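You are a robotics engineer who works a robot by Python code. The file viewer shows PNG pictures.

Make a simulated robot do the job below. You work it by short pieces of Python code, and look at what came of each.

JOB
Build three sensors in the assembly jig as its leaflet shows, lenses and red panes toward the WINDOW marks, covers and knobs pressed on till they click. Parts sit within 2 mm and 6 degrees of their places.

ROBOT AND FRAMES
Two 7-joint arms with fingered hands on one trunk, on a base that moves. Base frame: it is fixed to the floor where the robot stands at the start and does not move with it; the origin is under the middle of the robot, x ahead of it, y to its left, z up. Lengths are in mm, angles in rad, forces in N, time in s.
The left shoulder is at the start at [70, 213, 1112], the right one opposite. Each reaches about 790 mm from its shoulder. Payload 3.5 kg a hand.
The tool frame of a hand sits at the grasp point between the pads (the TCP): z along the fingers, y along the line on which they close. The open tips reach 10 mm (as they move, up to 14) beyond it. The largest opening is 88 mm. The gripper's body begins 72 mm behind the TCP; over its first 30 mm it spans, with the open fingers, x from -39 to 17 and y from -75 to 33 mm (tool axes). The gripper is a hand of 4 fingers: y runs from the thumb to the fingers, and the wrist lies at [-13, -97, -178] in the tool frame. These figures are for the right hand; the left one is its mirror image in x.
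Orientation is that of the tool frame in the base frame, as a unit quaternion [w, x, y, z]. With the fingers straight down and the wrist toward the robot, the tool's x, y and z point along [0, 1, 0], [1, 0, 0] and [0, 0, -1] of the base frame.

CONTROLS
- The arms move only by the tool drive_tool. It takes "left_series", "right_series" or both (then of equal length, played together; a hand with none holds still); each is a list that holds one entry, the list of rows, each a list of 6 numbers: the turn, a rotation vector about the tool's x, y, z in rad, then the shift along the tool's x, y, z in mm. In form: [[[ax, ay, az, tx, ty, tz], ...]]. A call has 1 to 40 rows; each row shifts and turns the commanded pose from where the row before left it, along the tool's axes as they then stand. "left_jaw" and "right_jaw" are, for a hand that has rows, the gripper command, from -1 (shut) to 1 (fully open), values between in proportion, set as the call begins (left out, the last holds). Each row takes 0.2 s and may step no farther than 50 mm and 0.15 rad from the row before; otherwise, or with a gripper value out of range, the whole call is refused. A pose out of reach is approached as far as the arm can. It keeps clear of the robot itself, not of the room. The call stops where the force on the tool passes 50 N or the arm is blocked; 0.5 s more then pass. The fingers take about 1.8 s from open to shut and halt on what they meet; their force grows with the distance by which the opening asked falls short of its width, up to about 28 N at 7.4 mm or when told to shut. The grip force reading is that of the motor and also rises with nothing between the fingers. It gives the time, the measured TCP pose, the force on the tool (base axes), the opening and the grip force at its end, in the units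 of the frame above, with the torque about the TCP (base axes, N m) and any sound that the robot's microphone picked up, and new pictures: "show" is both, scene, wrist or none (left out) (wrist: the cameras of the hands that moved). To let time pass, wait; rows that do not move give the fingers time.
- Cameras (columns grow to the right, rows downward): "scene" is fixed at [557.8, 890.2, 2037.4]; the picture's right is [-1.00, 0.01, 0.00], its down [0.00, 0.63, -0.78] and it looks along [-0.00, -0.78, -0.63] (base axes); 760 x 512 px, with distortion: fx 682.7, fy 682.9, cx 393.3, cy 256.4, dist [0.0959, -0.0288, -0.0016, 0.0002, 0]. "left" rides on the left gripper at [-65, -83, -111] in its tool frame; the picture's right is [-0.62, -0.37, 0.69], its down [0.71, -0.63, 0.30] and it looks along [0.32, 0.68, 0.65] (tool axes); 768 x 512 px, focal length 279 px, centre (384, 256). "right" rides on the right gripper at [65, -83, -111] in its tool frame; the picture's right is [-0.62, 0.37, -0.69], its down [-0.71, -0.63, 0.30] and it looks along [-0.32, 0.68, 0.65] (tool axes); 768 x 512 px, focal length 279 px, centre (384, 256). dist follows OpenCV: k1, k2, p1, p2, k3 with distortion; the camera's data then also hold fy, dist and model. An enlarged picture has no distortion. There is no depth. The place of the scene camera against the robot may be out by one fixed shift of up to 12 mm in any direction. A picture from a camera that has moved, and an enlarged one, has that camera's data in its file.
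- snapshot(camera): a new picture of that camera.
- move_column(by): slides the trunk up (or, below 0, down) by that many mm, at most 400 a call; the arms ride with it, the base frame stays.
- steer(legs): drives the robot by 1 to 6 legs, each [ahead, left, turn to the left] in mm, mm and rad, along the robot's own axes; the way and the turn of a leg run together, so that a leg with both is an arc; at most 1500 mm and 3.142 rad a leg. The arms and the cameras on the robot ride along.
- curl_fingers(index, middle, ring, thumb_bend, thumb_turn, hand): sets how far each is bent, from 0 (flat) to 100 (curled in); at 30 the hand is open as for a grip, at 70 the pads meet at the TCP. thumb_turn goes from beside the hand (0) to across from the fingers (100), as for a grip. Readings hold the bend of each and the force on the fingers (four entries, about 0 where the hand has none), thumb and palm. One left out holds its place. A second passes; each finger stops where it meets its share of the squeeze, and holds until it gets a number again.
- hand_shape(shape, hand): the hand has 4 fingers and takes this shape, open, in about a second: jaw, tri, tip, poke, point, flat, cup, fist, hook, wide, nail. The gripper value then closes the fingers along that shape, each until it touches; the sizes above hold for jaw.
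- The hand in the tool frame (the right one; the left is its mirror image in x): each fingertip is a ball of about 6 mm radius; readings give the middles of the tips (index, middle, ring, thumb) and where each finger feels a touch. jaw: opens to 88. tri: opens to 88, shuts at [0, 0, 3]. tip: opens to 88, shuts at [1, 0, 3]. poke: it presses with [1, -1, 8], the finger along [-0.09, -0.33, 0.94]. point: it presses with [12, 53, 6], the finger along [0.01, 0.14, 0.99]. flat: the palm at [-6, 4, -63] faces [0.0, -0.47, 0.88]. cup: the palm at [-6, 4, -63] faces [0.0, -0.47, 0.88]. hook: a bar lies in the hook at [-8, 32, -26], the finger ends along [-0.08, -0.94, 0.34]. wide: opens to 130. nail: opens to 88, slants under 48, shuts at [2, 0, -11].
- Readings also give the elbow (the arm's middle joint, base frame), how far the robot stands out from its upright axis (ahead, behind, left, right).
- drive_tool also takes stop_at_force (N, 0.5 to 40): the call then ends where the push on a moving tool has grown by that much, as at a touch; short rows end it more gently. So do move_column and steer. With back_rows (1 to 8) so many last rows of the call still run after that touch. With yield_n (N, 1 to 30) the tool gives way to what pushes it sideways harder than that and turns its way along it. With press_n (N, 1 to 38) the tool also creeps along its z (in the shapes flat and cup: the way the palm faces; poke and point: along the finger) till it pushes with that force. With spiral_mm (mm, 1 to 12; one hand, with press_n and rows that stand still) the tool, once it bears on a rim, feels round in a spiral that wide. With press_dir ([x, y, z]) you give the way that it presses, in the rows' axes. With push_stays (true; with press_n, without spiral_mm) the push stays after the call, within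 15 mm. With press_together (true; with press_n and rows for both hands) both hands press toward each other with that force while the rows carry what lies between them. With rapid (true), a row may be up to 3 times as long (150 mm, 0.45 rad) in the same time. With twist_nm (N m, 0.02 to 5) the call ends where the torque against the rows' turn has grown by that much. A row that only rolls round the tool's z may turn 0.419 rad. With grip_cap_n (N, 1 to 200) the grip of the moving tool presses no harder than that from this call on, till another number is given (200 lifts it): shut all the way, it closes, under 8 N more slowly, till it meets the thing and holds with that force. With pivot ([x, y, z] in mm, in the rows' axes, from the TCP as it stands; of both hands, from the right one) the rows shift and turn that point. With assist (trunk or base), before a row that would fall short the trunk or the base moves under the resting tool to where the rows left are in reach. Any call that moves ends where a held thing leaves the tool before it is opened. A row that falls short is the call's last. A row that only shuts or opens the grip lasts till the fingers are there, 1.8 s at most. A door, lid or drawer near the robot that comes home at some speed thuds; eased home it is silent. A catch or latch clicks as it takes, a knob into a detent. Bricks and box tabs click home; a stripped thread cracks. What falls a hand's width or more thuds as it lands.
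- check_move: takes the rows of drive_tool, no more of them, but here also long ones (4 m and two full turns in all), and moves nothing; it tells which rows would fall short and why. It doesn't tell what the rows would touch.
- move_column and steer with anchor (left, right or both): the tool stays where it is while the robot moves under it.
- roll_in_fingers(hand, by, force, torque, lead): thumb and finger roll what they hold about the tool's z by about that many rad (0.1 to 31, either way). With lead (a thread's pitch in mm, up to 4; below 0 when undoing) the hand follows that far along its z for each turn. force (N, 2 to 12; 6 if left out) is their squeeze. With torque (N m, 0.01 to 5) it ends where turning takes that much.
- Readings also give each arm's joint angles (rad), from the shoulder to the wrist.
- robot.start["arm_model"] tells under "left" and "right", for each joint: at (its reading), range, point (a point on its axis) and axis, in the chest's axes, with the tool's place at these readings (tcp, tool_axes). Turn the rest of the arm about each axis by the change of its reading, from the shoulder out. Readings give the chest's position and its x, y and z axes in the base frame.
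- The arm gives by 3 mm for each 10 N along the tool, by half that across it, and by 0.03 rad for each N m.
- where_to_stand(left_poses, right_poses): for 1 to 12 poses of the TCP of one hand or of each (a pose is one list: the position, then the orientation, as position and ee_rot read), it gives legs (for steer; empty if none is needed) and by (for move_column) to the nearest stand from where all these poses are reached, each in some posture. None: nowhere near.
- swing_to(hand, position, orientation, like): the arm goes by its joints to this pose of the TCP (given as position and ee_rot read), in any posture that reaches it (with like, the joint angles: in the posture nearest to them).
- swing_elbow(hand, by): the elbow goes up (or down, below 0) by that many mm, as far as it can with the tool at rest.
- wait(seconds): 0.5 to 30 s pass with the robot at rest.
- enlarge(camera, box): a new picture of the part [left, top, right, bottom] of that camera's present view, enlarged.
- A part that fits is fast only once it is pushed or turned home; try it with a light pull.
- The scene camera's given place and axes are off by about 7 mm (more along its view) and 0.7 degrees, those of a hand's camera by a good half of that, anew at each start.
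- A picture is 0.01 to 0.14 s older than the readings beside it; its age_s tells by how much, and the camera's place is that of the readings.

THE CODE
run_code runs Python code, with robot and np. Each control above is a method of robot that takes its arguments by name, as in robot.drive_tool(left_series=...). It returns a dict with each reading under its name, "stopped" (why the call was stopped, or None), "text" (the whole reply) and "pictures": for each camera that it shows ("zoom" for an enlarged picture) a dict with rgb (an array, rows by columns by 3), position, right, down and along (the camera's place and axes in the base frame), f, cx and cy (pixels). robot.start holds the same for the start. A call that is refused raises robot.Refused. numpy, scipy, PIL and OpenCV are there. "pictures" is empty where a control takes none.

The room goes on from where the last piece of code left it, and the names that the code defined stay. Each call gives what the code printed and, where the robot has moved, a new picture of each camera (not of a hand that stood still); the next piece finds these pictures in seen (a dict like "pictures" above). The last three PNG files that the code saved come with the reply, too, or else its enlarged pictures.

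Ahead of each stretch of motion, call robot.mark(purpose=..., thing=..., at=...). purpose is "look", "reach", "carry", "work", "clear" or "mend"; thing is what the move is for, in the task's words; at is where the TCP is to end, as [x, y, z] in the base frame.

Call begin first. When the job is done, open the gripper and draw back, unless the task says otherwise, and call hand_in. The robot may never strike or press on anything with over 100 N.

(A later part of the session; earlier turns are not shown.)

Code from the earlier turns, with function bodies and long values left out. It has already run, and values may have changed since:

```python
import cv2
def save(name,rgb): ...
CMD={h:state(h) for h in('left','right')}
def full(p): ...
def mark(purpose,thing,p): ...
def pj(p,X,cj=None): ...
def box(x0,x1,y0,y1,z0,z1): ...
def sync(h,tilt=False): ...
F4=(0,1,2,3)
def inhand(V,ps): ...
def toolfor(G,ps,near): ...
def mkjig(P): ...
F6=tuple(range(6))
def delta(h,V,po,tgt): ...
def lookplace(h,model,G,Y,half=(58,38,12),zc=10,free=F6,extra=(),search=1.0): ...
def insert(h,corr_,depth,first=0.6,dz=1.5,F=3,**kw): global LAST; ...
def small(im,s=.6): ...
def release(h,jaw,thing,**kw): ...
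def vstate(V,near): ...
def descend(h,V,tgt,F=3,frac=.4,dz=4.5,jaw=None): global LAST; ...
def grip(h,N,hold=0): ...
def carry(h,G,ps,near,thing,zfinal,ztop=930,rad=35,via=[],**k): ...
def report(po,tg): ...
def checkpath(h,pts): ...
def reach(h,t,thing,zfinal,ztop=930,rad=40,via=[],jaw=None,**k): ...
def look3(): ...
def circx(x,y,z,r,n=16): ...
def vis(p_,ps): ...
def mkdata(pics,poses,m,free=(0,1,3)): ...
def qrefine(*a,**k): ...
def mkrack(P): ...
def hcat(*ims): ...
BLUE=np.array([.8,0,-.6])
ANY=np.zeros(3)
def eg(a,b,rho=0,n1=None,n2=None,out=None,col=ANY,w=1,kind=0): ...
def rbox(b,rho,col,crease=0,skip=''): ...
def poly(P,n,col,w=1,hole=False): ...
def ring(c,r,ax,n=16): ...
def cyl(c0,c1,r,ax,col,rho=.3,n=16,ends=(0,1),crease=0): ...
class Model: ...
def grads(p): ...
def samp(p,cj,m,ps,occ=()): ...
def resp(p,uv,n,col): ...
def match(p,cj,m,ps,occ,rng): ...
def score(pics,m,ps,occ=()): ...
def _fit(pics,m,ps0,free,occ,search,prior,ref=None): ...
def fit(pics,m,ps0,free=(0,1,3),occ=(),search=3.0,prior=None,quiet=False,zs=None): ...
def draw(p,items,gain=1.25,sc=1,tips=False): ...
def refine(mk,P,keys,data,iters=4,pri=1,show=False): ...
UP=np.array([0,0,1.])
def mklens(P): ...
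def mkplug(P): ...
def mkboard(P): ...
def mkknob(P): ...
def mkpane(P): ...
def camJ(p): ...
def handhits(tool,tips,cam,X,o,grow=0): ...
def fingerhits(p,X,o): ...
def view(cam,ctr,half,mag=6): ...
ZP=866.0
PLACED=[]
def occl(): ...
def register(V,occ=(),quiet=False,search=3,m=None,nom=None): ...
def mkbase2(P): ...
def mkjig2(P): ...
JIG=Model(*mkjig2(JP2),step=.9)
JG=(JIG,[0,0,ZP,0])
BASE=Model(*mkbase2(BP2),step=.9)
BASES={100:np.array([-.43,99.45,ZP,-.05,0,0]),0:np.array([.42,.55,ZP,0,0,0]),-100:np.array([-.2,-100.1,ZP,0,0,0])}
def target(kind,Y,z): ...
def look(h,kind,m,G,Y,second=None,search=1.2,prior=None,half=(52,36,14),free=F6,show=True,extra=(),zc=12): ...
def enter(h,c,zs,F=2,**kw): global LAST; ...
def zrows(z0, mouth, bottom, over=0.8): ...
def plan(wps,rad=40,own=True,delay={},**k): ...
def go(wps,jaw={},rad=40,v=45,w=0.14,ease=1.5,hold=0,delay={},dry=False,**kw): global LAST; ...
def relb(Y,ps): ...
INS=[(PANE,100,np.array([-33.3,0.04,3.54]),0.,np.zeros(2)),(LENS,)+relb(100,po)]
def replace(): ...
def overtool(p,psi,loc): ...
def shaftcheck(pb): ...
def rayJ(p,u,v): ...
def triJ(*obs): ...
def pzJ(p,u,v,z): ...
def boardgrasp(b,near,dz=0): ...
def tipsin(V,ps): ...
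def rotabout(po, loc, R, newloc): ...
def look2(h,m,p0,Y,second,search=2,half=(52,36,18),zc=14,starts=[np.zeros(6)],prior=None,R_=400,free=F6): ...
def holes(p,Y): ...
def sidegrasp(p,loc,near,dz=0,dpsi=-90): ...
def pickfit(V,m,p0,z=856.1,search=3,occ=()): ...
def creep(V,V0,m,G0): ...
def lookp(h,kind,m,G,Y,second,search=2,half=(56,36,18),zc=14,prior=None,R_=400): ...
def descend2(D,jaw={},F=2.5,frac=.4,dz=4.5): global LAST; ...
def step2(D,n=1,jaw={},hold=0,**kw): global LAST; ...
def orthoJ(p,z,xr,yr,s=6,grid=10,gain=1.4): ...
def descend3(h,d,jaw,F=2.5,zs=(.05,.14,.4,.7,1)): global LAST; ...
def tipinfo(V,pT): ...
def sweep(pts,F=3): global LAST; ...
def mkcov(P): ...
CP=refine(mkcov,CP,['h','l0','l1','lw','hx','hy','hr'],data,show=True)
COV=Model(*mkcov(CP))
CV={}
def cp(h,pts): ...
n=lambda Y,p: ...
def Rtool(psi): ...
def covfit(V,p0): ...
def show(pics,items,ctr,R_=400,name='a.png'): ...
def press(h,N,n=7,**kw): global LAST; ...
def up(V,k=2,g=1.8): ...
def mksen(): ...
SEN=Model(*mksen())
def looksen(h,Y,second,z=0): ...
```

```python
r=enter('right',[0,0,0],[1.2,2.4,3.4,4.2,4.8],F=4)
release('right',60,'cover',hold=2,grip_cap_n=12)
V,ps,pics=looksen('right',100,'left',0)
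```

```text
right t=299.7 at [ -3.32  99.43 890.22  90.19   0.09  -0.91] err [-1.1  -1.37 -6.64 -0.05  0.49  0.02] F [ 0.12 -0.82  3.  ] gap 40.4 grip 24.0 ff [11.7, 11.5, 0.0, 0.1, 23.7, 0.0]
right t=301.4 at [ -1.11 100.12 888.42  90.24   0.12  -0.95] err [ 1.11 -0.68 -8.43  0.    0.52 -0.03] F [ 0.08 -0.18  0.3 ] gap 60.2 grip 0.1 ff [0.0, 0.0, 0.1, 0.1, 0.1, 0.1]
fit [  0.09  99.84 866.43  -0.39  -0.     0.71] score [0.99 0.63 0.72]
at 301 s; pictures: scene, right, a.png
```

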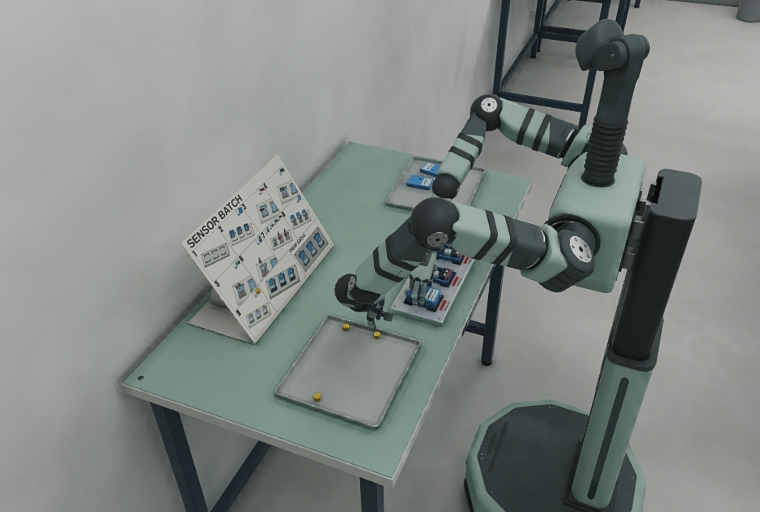

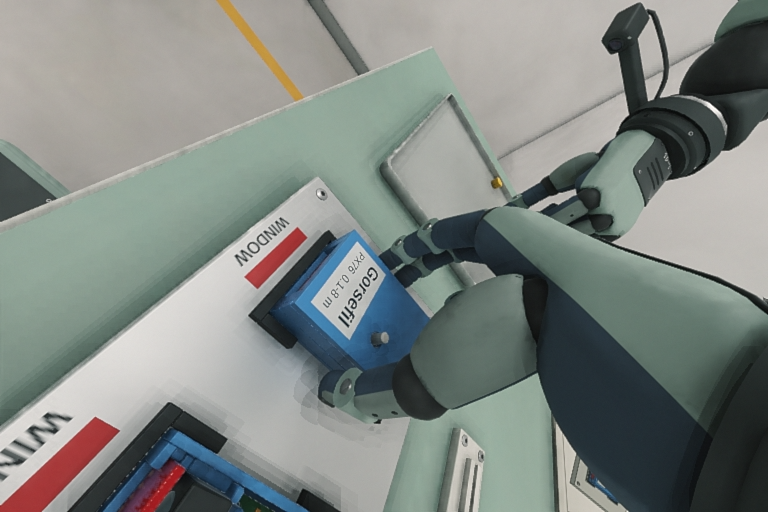

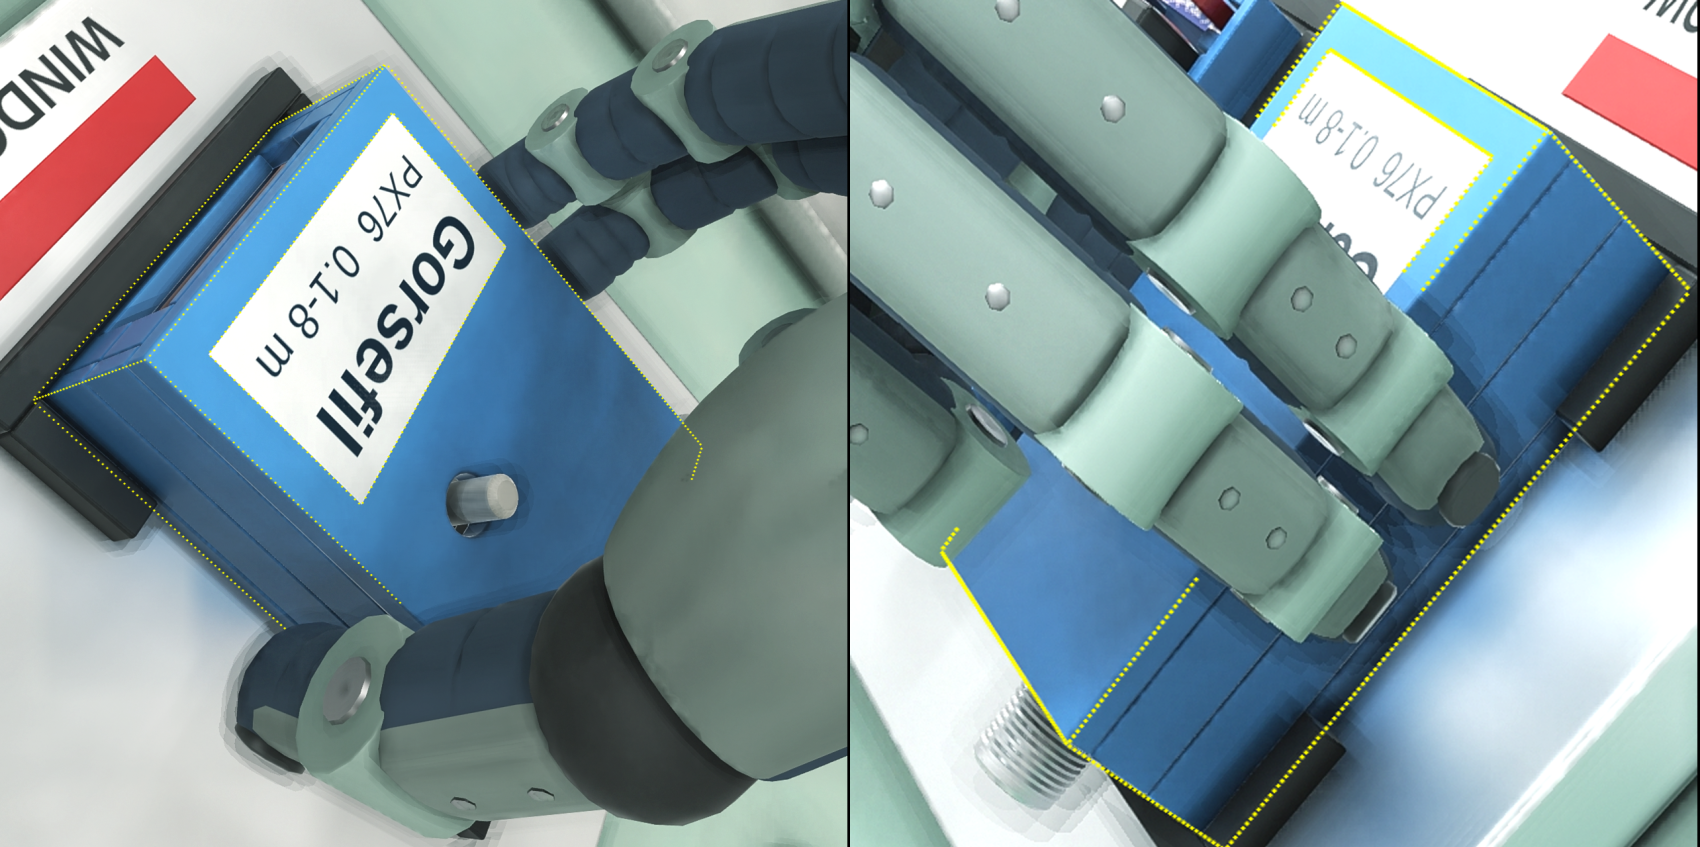

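```python
def orthoY(p,Y,xr,zr,s=16,gain=1.8,lines=(0,4,12.7,21.4,25.4)):
    Z,X=np.meshgrid(np.arange(zr[1],zr[0],-1/s),np.arange(xr[0],xr[1],1/s),indexing='ij'); uv=pj(p,np.stack([X,np.full(X.shape,Y),Z+ZP],-1)).astype(np.float32)
    o=np.clip(cv2.remap(p['rgb'],uv[...,0],uv[...,1],cv2.INTER_CUBIC)*gain,0,255).astype(np.uint8)
    for z in lines:
        y=int(round((zr[1]-z)*s))
        for x in range(0,o.shape[1],80): cv2.line(o,(x,y),(x+12,y),(255,255,0),1)
    return o
save('a.png',np.vstack([orthoY(pics[1],125.85,(-45,45),(-3,30)),orthoY(pics[0],73.85,(-45,45),(-3,30))]))
```

```text
at 301 s; pictures: a.png
```

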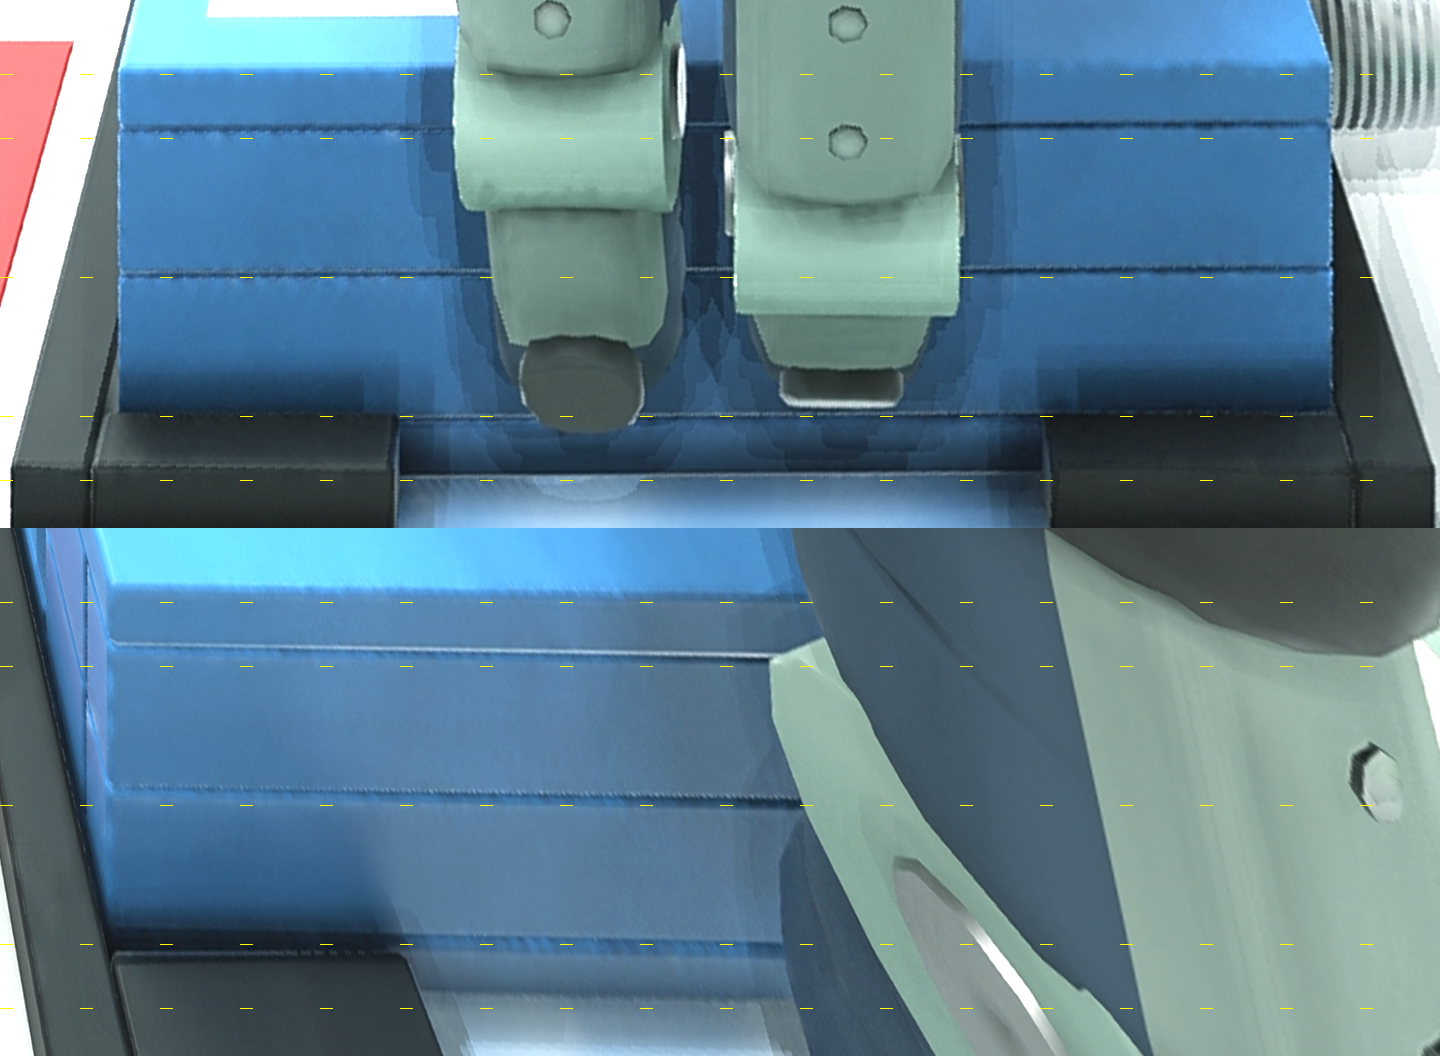

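```python
BASES[100]=np.r_[ps[:2],ZP,ps[3],0,0]; INS.append((COV,100,np.array([0,0,12.8]),0,np.zeros(2))); replace()
g1=sidegrasp(CV['C1'],[0,0,11],-87,dpsi=-90); print(g1)
sync('right',True)
reach('right',g1+[0,0,22,0,0,0],'cover',g1[2],ztop=932,rad=25,jaw=63,hold=1)
V=view('right',CV['C1'][:3]+[0,0,6],(48,40,12),6); pf=covfit(V,fit([V],COV,CV['C1'],free=(0,1,3),search=4)); print(tipsin(V,pf),vstate(V,-87))
save('a.png',draw(V,[(COV,pf)],1.2,tips=True)[::2,::2])
```

```text
[ 205.31 -424.93  866.3   -86.68    0.      0.  ]
right t=307.7 at [ 204.14 -427.58  887.86  -86.81    0.14   -0.14] err [-1.17 -2.65 -0.44 -0.14  0.14 -0.14] F [ 0.03 -0.85 -0.2 ] gap 61.7 grip 0.1 ff [0.0, 0.0, 0.0, 0.1, 0.0, 0.0]
fit [ 205.13 -425.14  855.3     3.12    0.      0.  ] score [0.64]
covfit [ 204.38 -426.11  854.08    2.98   -0.04    0.12] [0.72 0.8  0.8  0.8  0.62]
[[  8.55 -38.94  29.45]
 [ -7.15 -38.9   29.85]
 [-21.39   4.4   80.09]
 [ -0.52  36.22  32.49]] [ 204.14 -427.58  887.86  -86.81    0.14   -0.14]
at 308 s; pictures: scene, right, a.png
```

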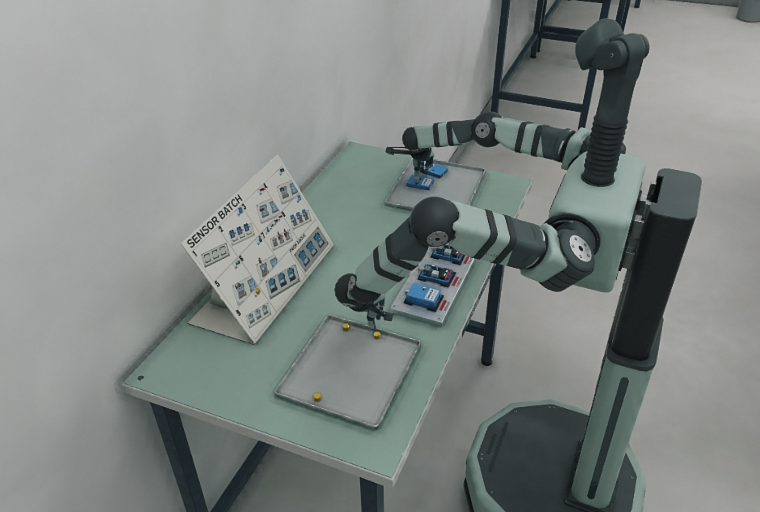

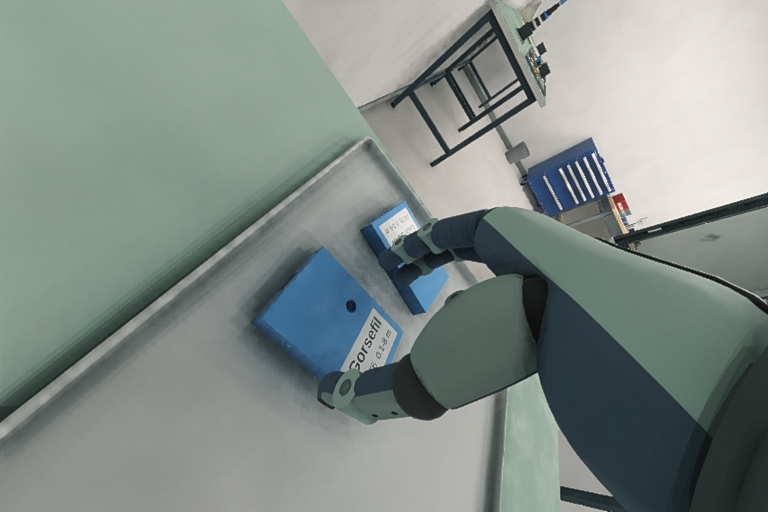

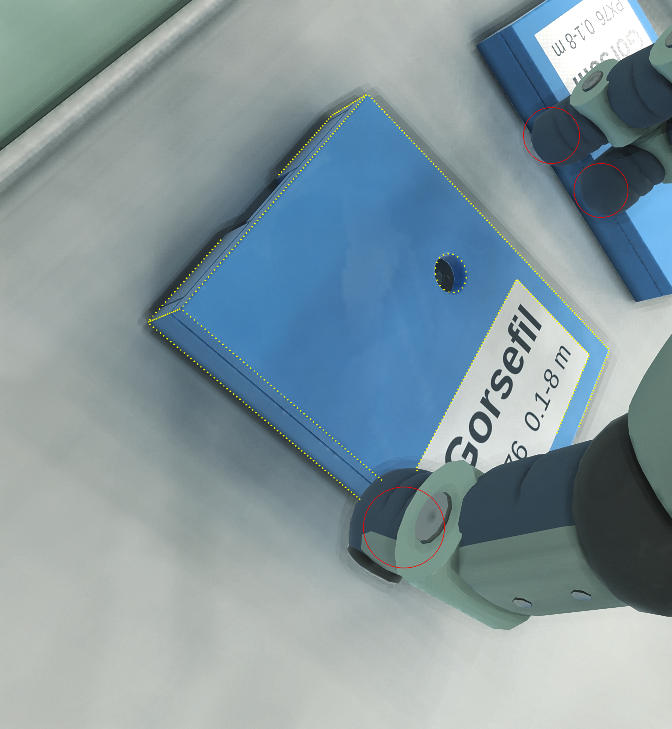

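```python
descend3('right',np.array([0,2.0,-22.4,-.2,0,0]),58,zs=(.12,.35,.6,.82,1))
V=view('right',pf[:3]+[0,0,6],(48,40,12),6); pf=covfit(V,pf); print(tipsin(V,pf),inhand(V,pf)[0])
```

```text
right t=309.2 at [ 204.67 -422.71  865.35  -86.9     0.23   -0.16] err [-0.64  0.22 -0.55 -0.02  0.23 -0.16] F [-0.39  0.16 -0.7 ] gap 57.8 grip 0.2 ff [0.0, 0.0, 0.1, 0.0, 0.0, 0.0]
None
covfit [ 204.64 -425.06  854.46    2.79    0.14    0.31] [0.64 0.71 0.71 0.5  0.5 ]
[[  7.69 -32.98   7.15]
 [ -7.01 -33.36   8.21]
 [-21.07   8.29  57.14]
 [ -0.31  38.27   8.54]] [-0.13  2.39 10.88]
at 309 s; pictures: scene, right, 3244_zoom.png, 3245_zoom.png, 3246_zoom.png
```

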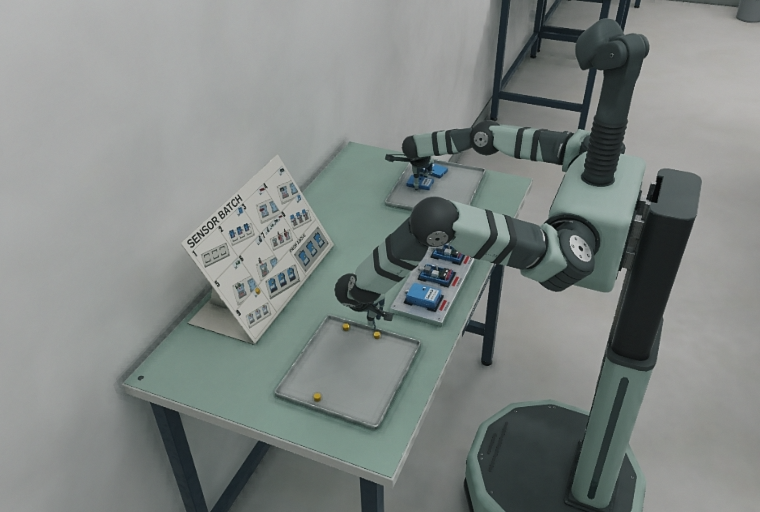

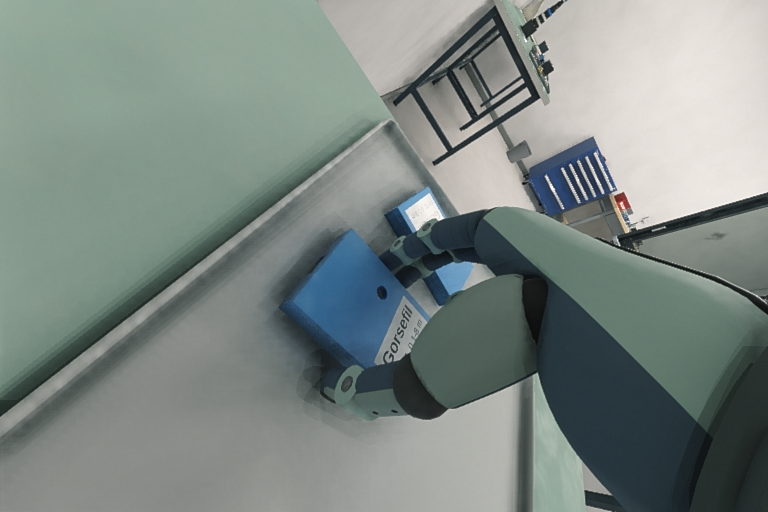

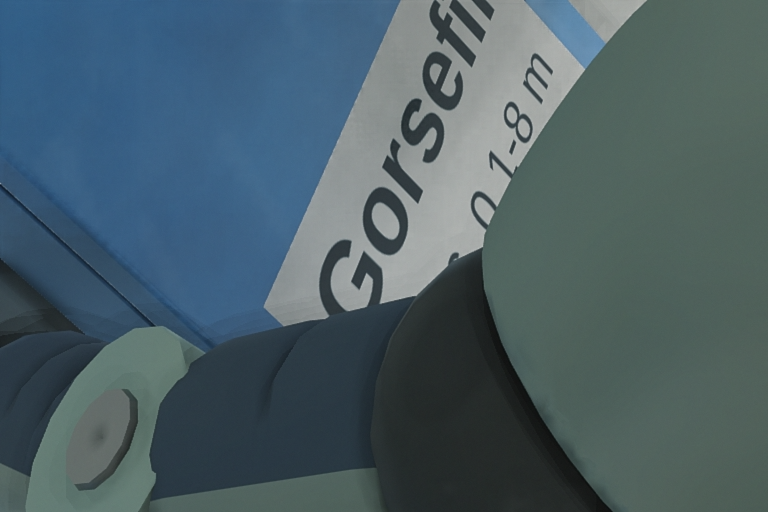

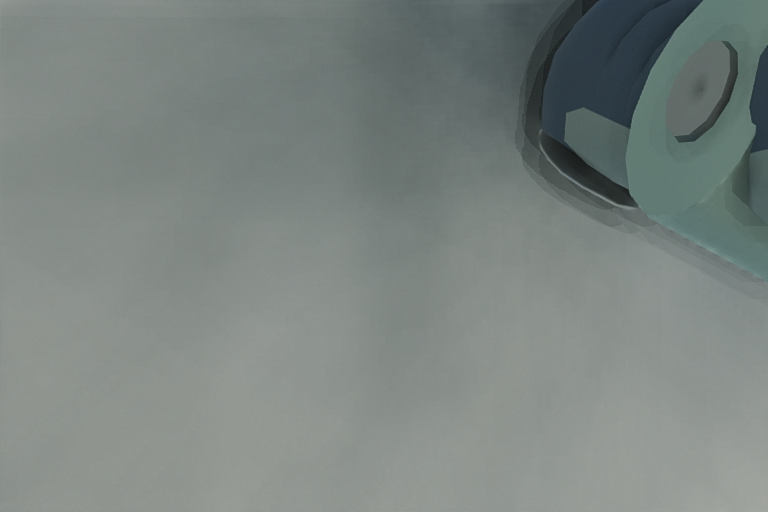

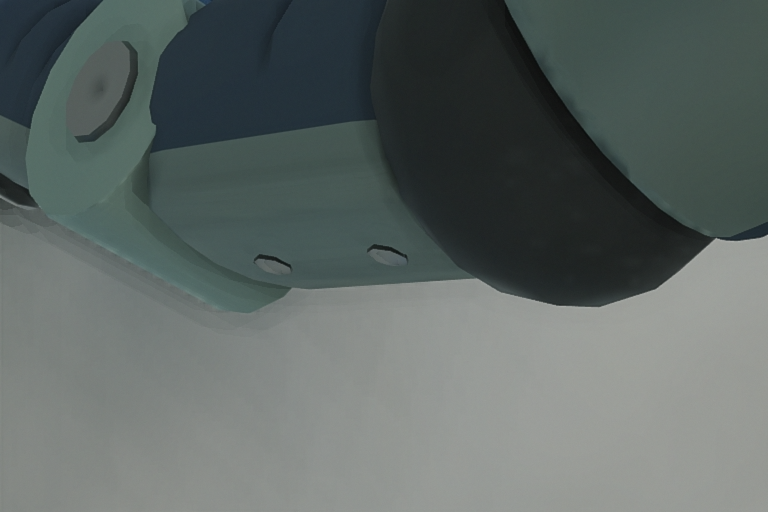

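```python
G=inhand(V,pf); GC=(np.array([G[0][0]-.3,1.2,G[0][2]+.2]),Rtool(-90).T@np.eye(3))
r=step2({'right':[0,-.8,0]},jaw={'right':0},hold=4,grip_cap_n=12)
assert 43<r['right_finger_gap']<49 and min(r['right_finger forces'][:2])>3.5
tg=target('cover',-100,27); print(tg)
carry('right',GC,tg,-90,'cover',ZP+12.7,ztop=938,rad=22,hold=2)
V,po,off,pics=lookp('right','cover',COV,GC,-100,'left',search=2,half=(56,40,26),zc=18,R_=640)
```

```text
right t=311.3 at [ 203.37 -424.09  865.35  -86.81    0.15    0.03] err [-1.94 -0.36 -0.55  0.07  0.15  0.03] F [ 0.81  0.66 -0.2 ] gap 46.3 grip 11.5 ff [5.9, 6.0, 0.0, 0.1, 11.9, 0.1]
   [[6.7, 30.1, 2.8], [-7.1, 30.4, 2.7], [-21.4, -6.2, -52.6], [-0.2, -28.7, 2.6]] [[6.8, 26.8, 2.4], [-6.9, 26.2, 3.1], None, [1.2, -25.8, 2.1]]
[ -0.02 -99.87 893.     0.47   0.     0.  ]
right t=315.2 at [  0.4  -98.66 905.33 -90.05   0.07  -0.38] err [-0.    0.01  1.25 -0.51  0.07 -0.38] F [-0.58  0.09 -1.1 ] gap 45.8 grip 12.3 ff [5.9, 5.5, 0.0, 0.0, 11.5, 0.1]
  reg right [-3.05 -1.14 -0.83 -0.03] [-0.21 -0.02 -0.12  0.08 -0.13 -0.3 ] score 0.95
  reg left [ 0.75 -2.44  0.62  0.  ] [-0.04 -0.16 -0.2   0.02 -0.14 -0.1 ] score 1.32
  base [   0.03 -100.01  866.      0.58]
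fit [  2.87 -99.42 894.12  -0.16  -0.5    0.1 ] [0.58]
   OFF [ 2.84  0.6  28.12] yaw -0.74 tilt [-0.5  0.1]
   inhand [-0.78  1.87 11.91] [-0.71 -0.58 -0.07]
at 315 s; pictures: scene, right, a.png
```

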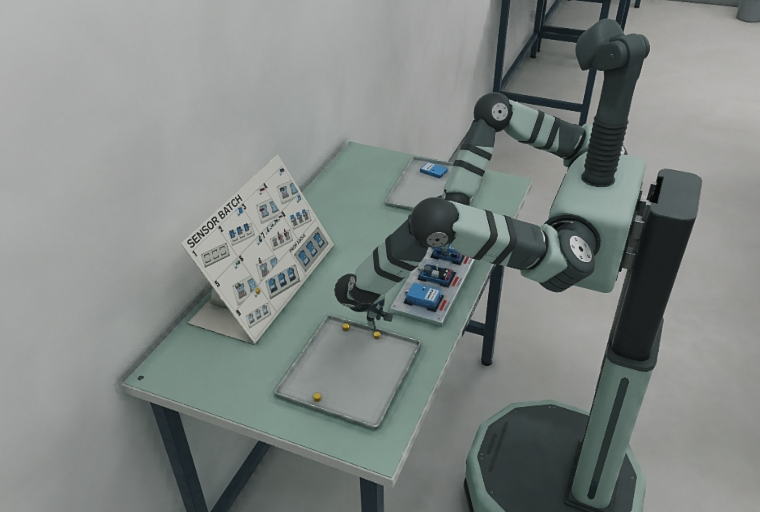

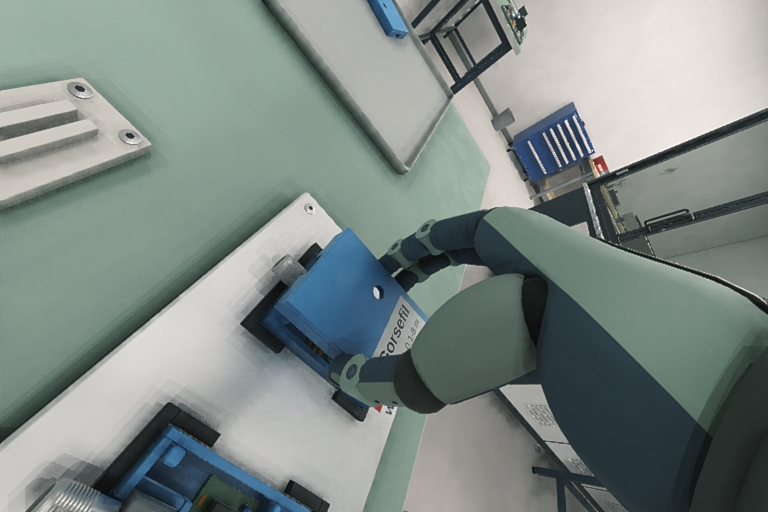

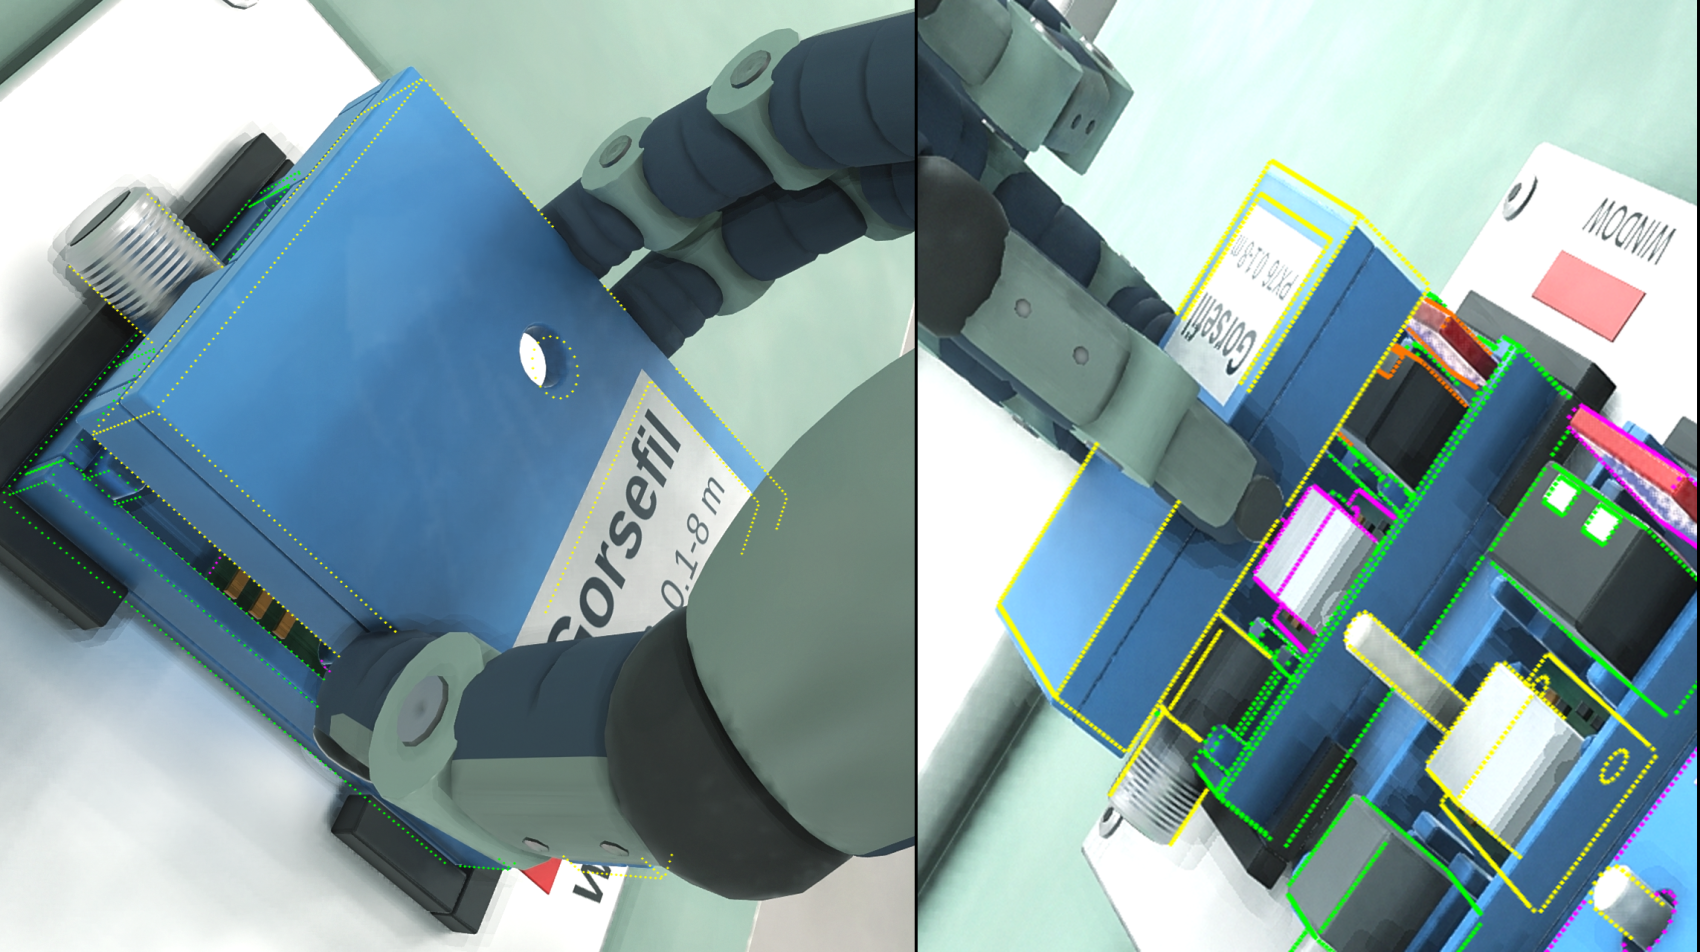

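```python
def regm(V,oc,starts=((0,0,0),)):
    C=[]
    for s in starts:
        W=dict(V); W.pop('cj',None); pg=fit(W,JIG,full([s[0],s[1],ZP+s[2],0]),free=F4,occ=oc,search=3,quiet=True); C.append((score([W],JIG,pg,oc),pg))
    return C
Vr=view('right',[10,-100,ZP+12],(75,62,20),6); oc=occl()+[(COV,po)]
for c in regm(Vr,oc,[(0,0,0),(-2,0,0),(2,0,0),(0,0,2),(0,0,-2),(0,2,0),(0,-2,0)]): print(round(c[0],2),c[1])
Vr=register(Vr,oc); pc=covfit(Vr,po); print(inhand(Vr,pc)[0])
im=draw(Vr,[(JIG,full([0,0,ZP,0])),(COV,pc),(BASE,BASES[-100])],1.1); print(im.shape); s=1400/max(im.shape); save('a.png',cv2.resize(im,None,fx=s,fy=s,interpolation=cv2.INTER_AREA))
```

```text
1.04 [ -3.    -1.11 865.21  -0.08   0.     0.  ]
1.04 [ -3.    -1.11 865.21  -0.08   0.     0.  ]
1.04 [ -3.    -1.11 865.21  -0.08   0.     0.  ]
1.04 [ -3.    -1.11 865.21  -0.08   0.     0.  ]
1.04 [ -3.    -1.11 865.21  -0.08   0.     0.  ]
1.04 [ -3.    -1.11 865.21  -0.08   0.     0.  ]
1.04 [ -3.    -1.11 865.21  -0.08   0.     0.  ]
  reg right [-3.   -1.11 -0.79 -0.08] [-0.02 -0.01 -0.19 -0.   -0.22 -0.14] score 0.99
covfit [  5.54 -96.24 897.33  -0.27  -0.27   0.45] [0.65 0.61 0.61 0.55 0.55]
[ 1.97 -1.4   8.59]
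(2244, 2334, 3)
at 315 s; pictures: a.png
```

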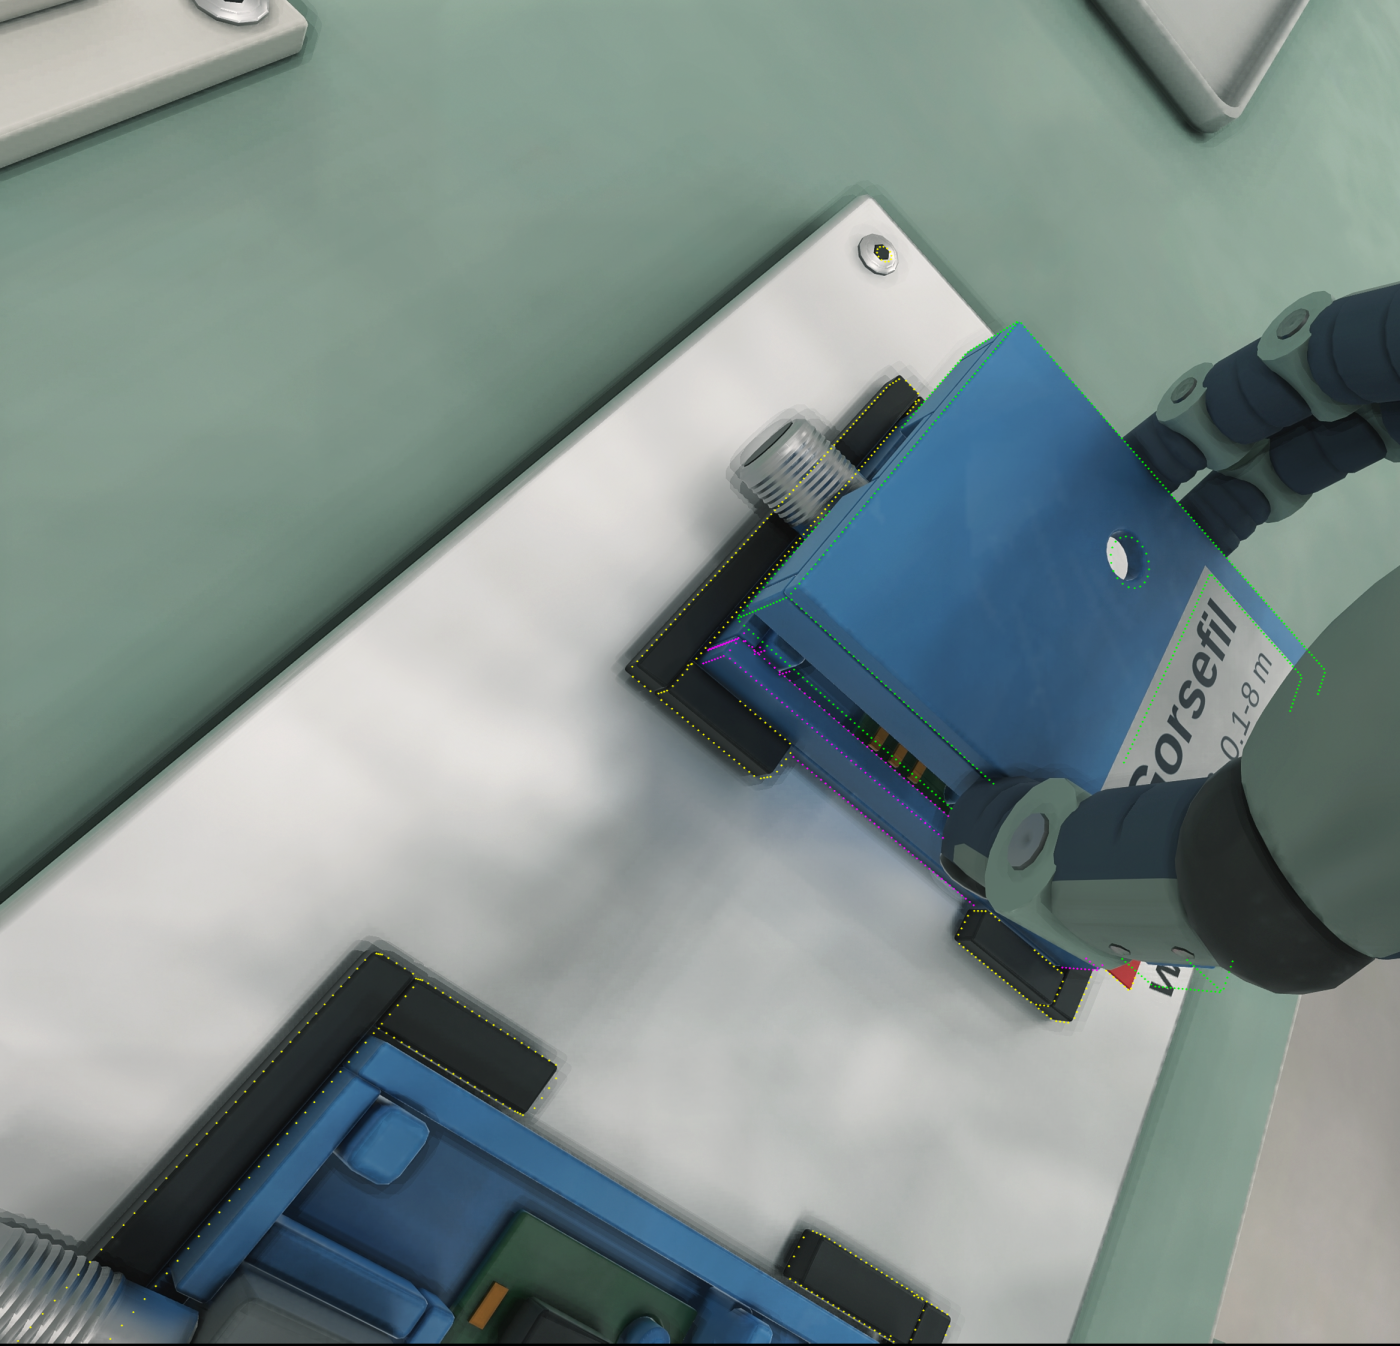

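```python
def multi(pics,m,p0,oo,starts,free=F6,search=1):
    C=[]
    for s in starts:
        p=fit(pics,m,p0+full(np.array(s,float)),free=free,search=search,occ=oo,quiet=True,zs=(0,)); C.append((score(pics,m,p,oo),p))
    C.sort(key=lambda c:-c[0]); print([(round(c[0],2),c[1]) for c in C[:3]]); return C[0][1]
oo=[JG]+occl()
p0=po.copy(); p0[4:]=0
S=[(x,y,z,0) for x in (0,1.5,3) for y in(-1,1) for z in(0,1)]
p_r=multi([pics[0]],COV,p0,oo,S); p_b=multi(pics,COV,p_r,oo,[(0,0,0,0)]+S[:4]); print(inhand(V,p_r)[0],inhand(V,p_b)[0])
show(pics,[(COV,p_b),(BASE,BASES[-100])],p_b,640)
```

```text
[(np.float64(0.89), array([  4.94, -99.29, 894.33,  -0.42,  -0.26,   0.62])), (np.float64(0.89), array([  4.94, -99.29, 894.33,  -0.42,  -0.26,   0.62])), (np.float64(0.89), array([  4.94, -99.29, 894.33,  -0.42,  -0.26,   0.63]))]
[(np.float64(0.79), array([  4.3 , -99.51, 894.06,   0.04,  -0.48,   0.04])), (np.float64(0.79), array([  4.3 , -99.51, 894.06,   0.04,  -0.48,   0.04])), (np.float64(0.79), array([  4.3 , -99.51, 894.06,   0.04,  -0.48,   0.04]))]
[ 1.29  1.73 11.68] [ 0.66  1.96 11.95]
at 315 s; pictures: a.png
```

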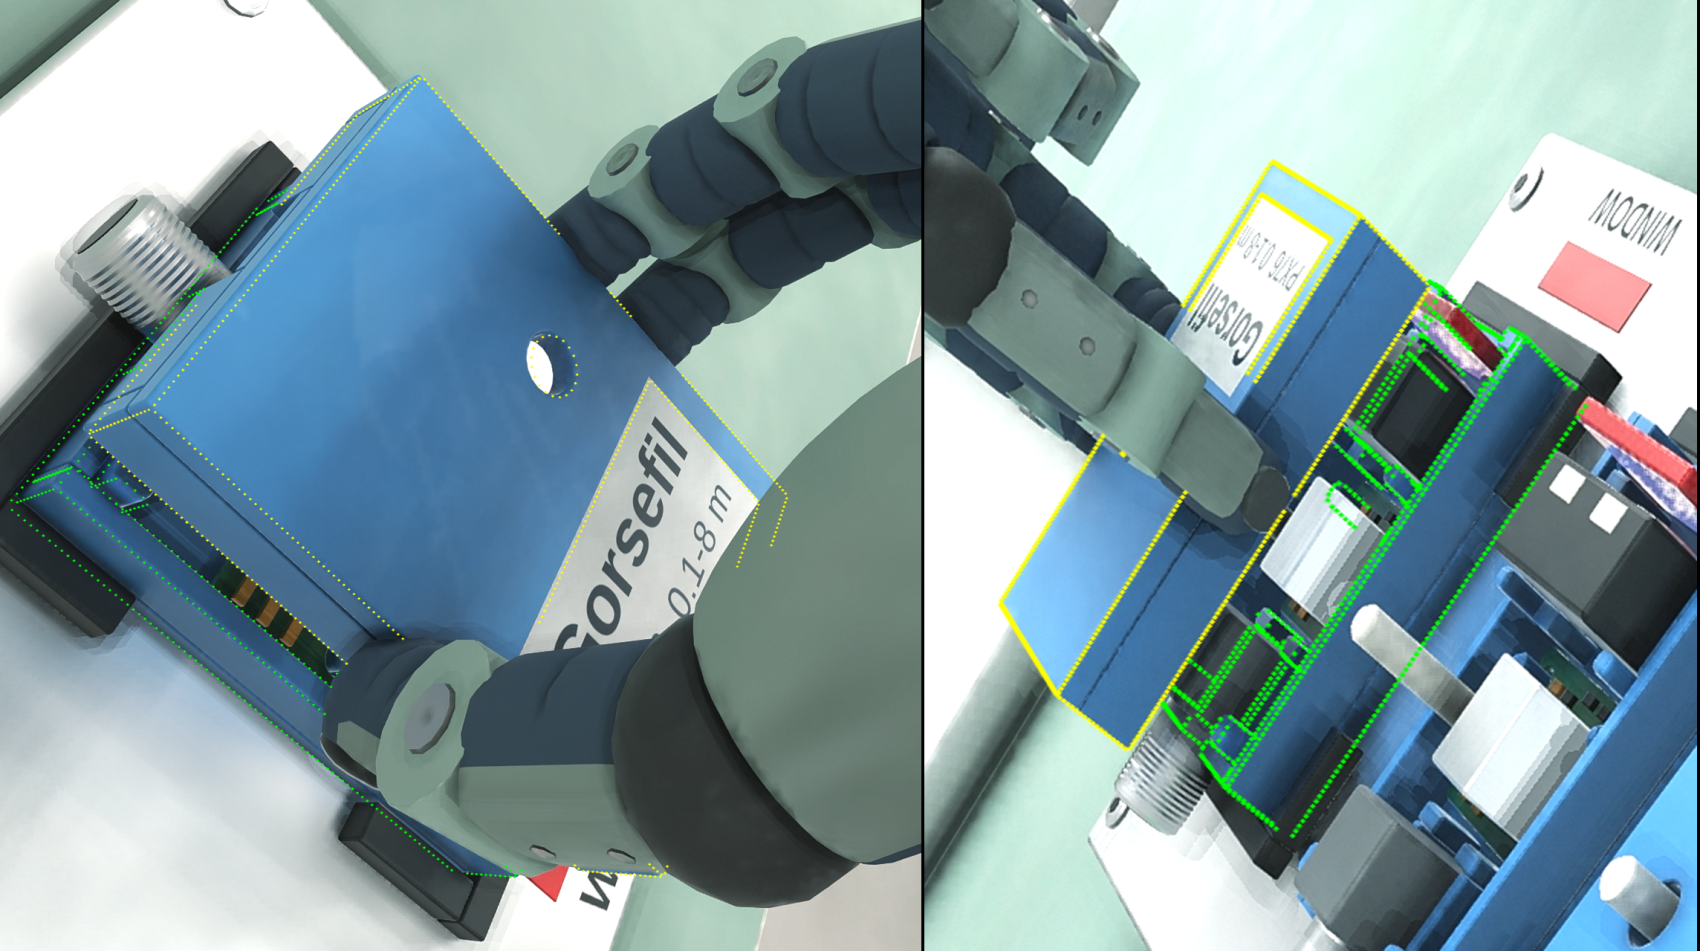

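```python
enter('right',[-3.7,-.35,0,.55,.3,-.15],[.3,1.8,3.2,4,4])
G=inhand(V,p_r)
def lookc(Y,G,search=1):
    V,po,off,pics=lookp('right','cover',COV,G,Y,'left',search=search,half=(60,46,26),zc=18,R_=640)
    oo=[JG]+[(BASE,b) for y,b in BASES.items() if y!=Y]+PLACED
    for p in pics:
        c=fit([p],COV,po,free=(0,1,3) if p is pics[1] else F6,occ=[JG]+occl(),search=1,quiet=True,zs=(0,)); b=fit([p],BASE,BASES[Y],free=(0,1,3),occ=oo+[(COV,c)],search=1,quiet=True); print('  ',p['cam'],'cover',c,'base',b[[0,1,3]],'rel',(c-b)[[0,1,3]])
        if p is pics[0]: Gr=inhand(V,c)
    return V,po,off,pics,Gr
V,po,off,pics,G=lookc(-100,G)
```

```text
right t=316.3 at [ -2.31 -99.29 902.29 -89.49   0.25   0.13] err [ 0.99 -0.27  2.21 -0.51 -0.05  0.28] F [-0.75  0.23  0.  ] gap 45.8 grip 12.2 ff [5.9, 5.6, 0.1, 0.1, 11.4, 0.0]
  reg right [-1.89 -1.58  0.75 -0.1 ] [-0.02 -0.02 -0.19 -0.01 -0.09  0.05] score 0.99
  reg left [ 0.76 -2.43  0.58  0.  ] [-0.07 -0.21 -0.21  0.03 -0.14 -0.11] score 1.31
  base [  -0.03 -100.03  866.      0.67]
fit [  -0.69 -100.37  891.21    0.33   -0.08   -0.24] [0.25]
   OFF [-0.66 -0.35 25.21] yaw -0.34 tilt [-0.08 -0.24]
   inhand [-0.52  2.68 10.34] [ 0.04 -0.    0.03]
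   right cover [  -1.17 -100.59  889.09   -0.05    1.75   -0.03] base [  -0.04 -100.01    0.65] rel [-1.13 -0.58 -0.7 ]
   left cover [   0.8  -100.25  891.21   -0.34   -0.08   -0.24] base [  -0.   -100.26    0.59] rel [ 0.8   0.01 -0.93]
at 316 s; pictures: scene, right, a.png
```

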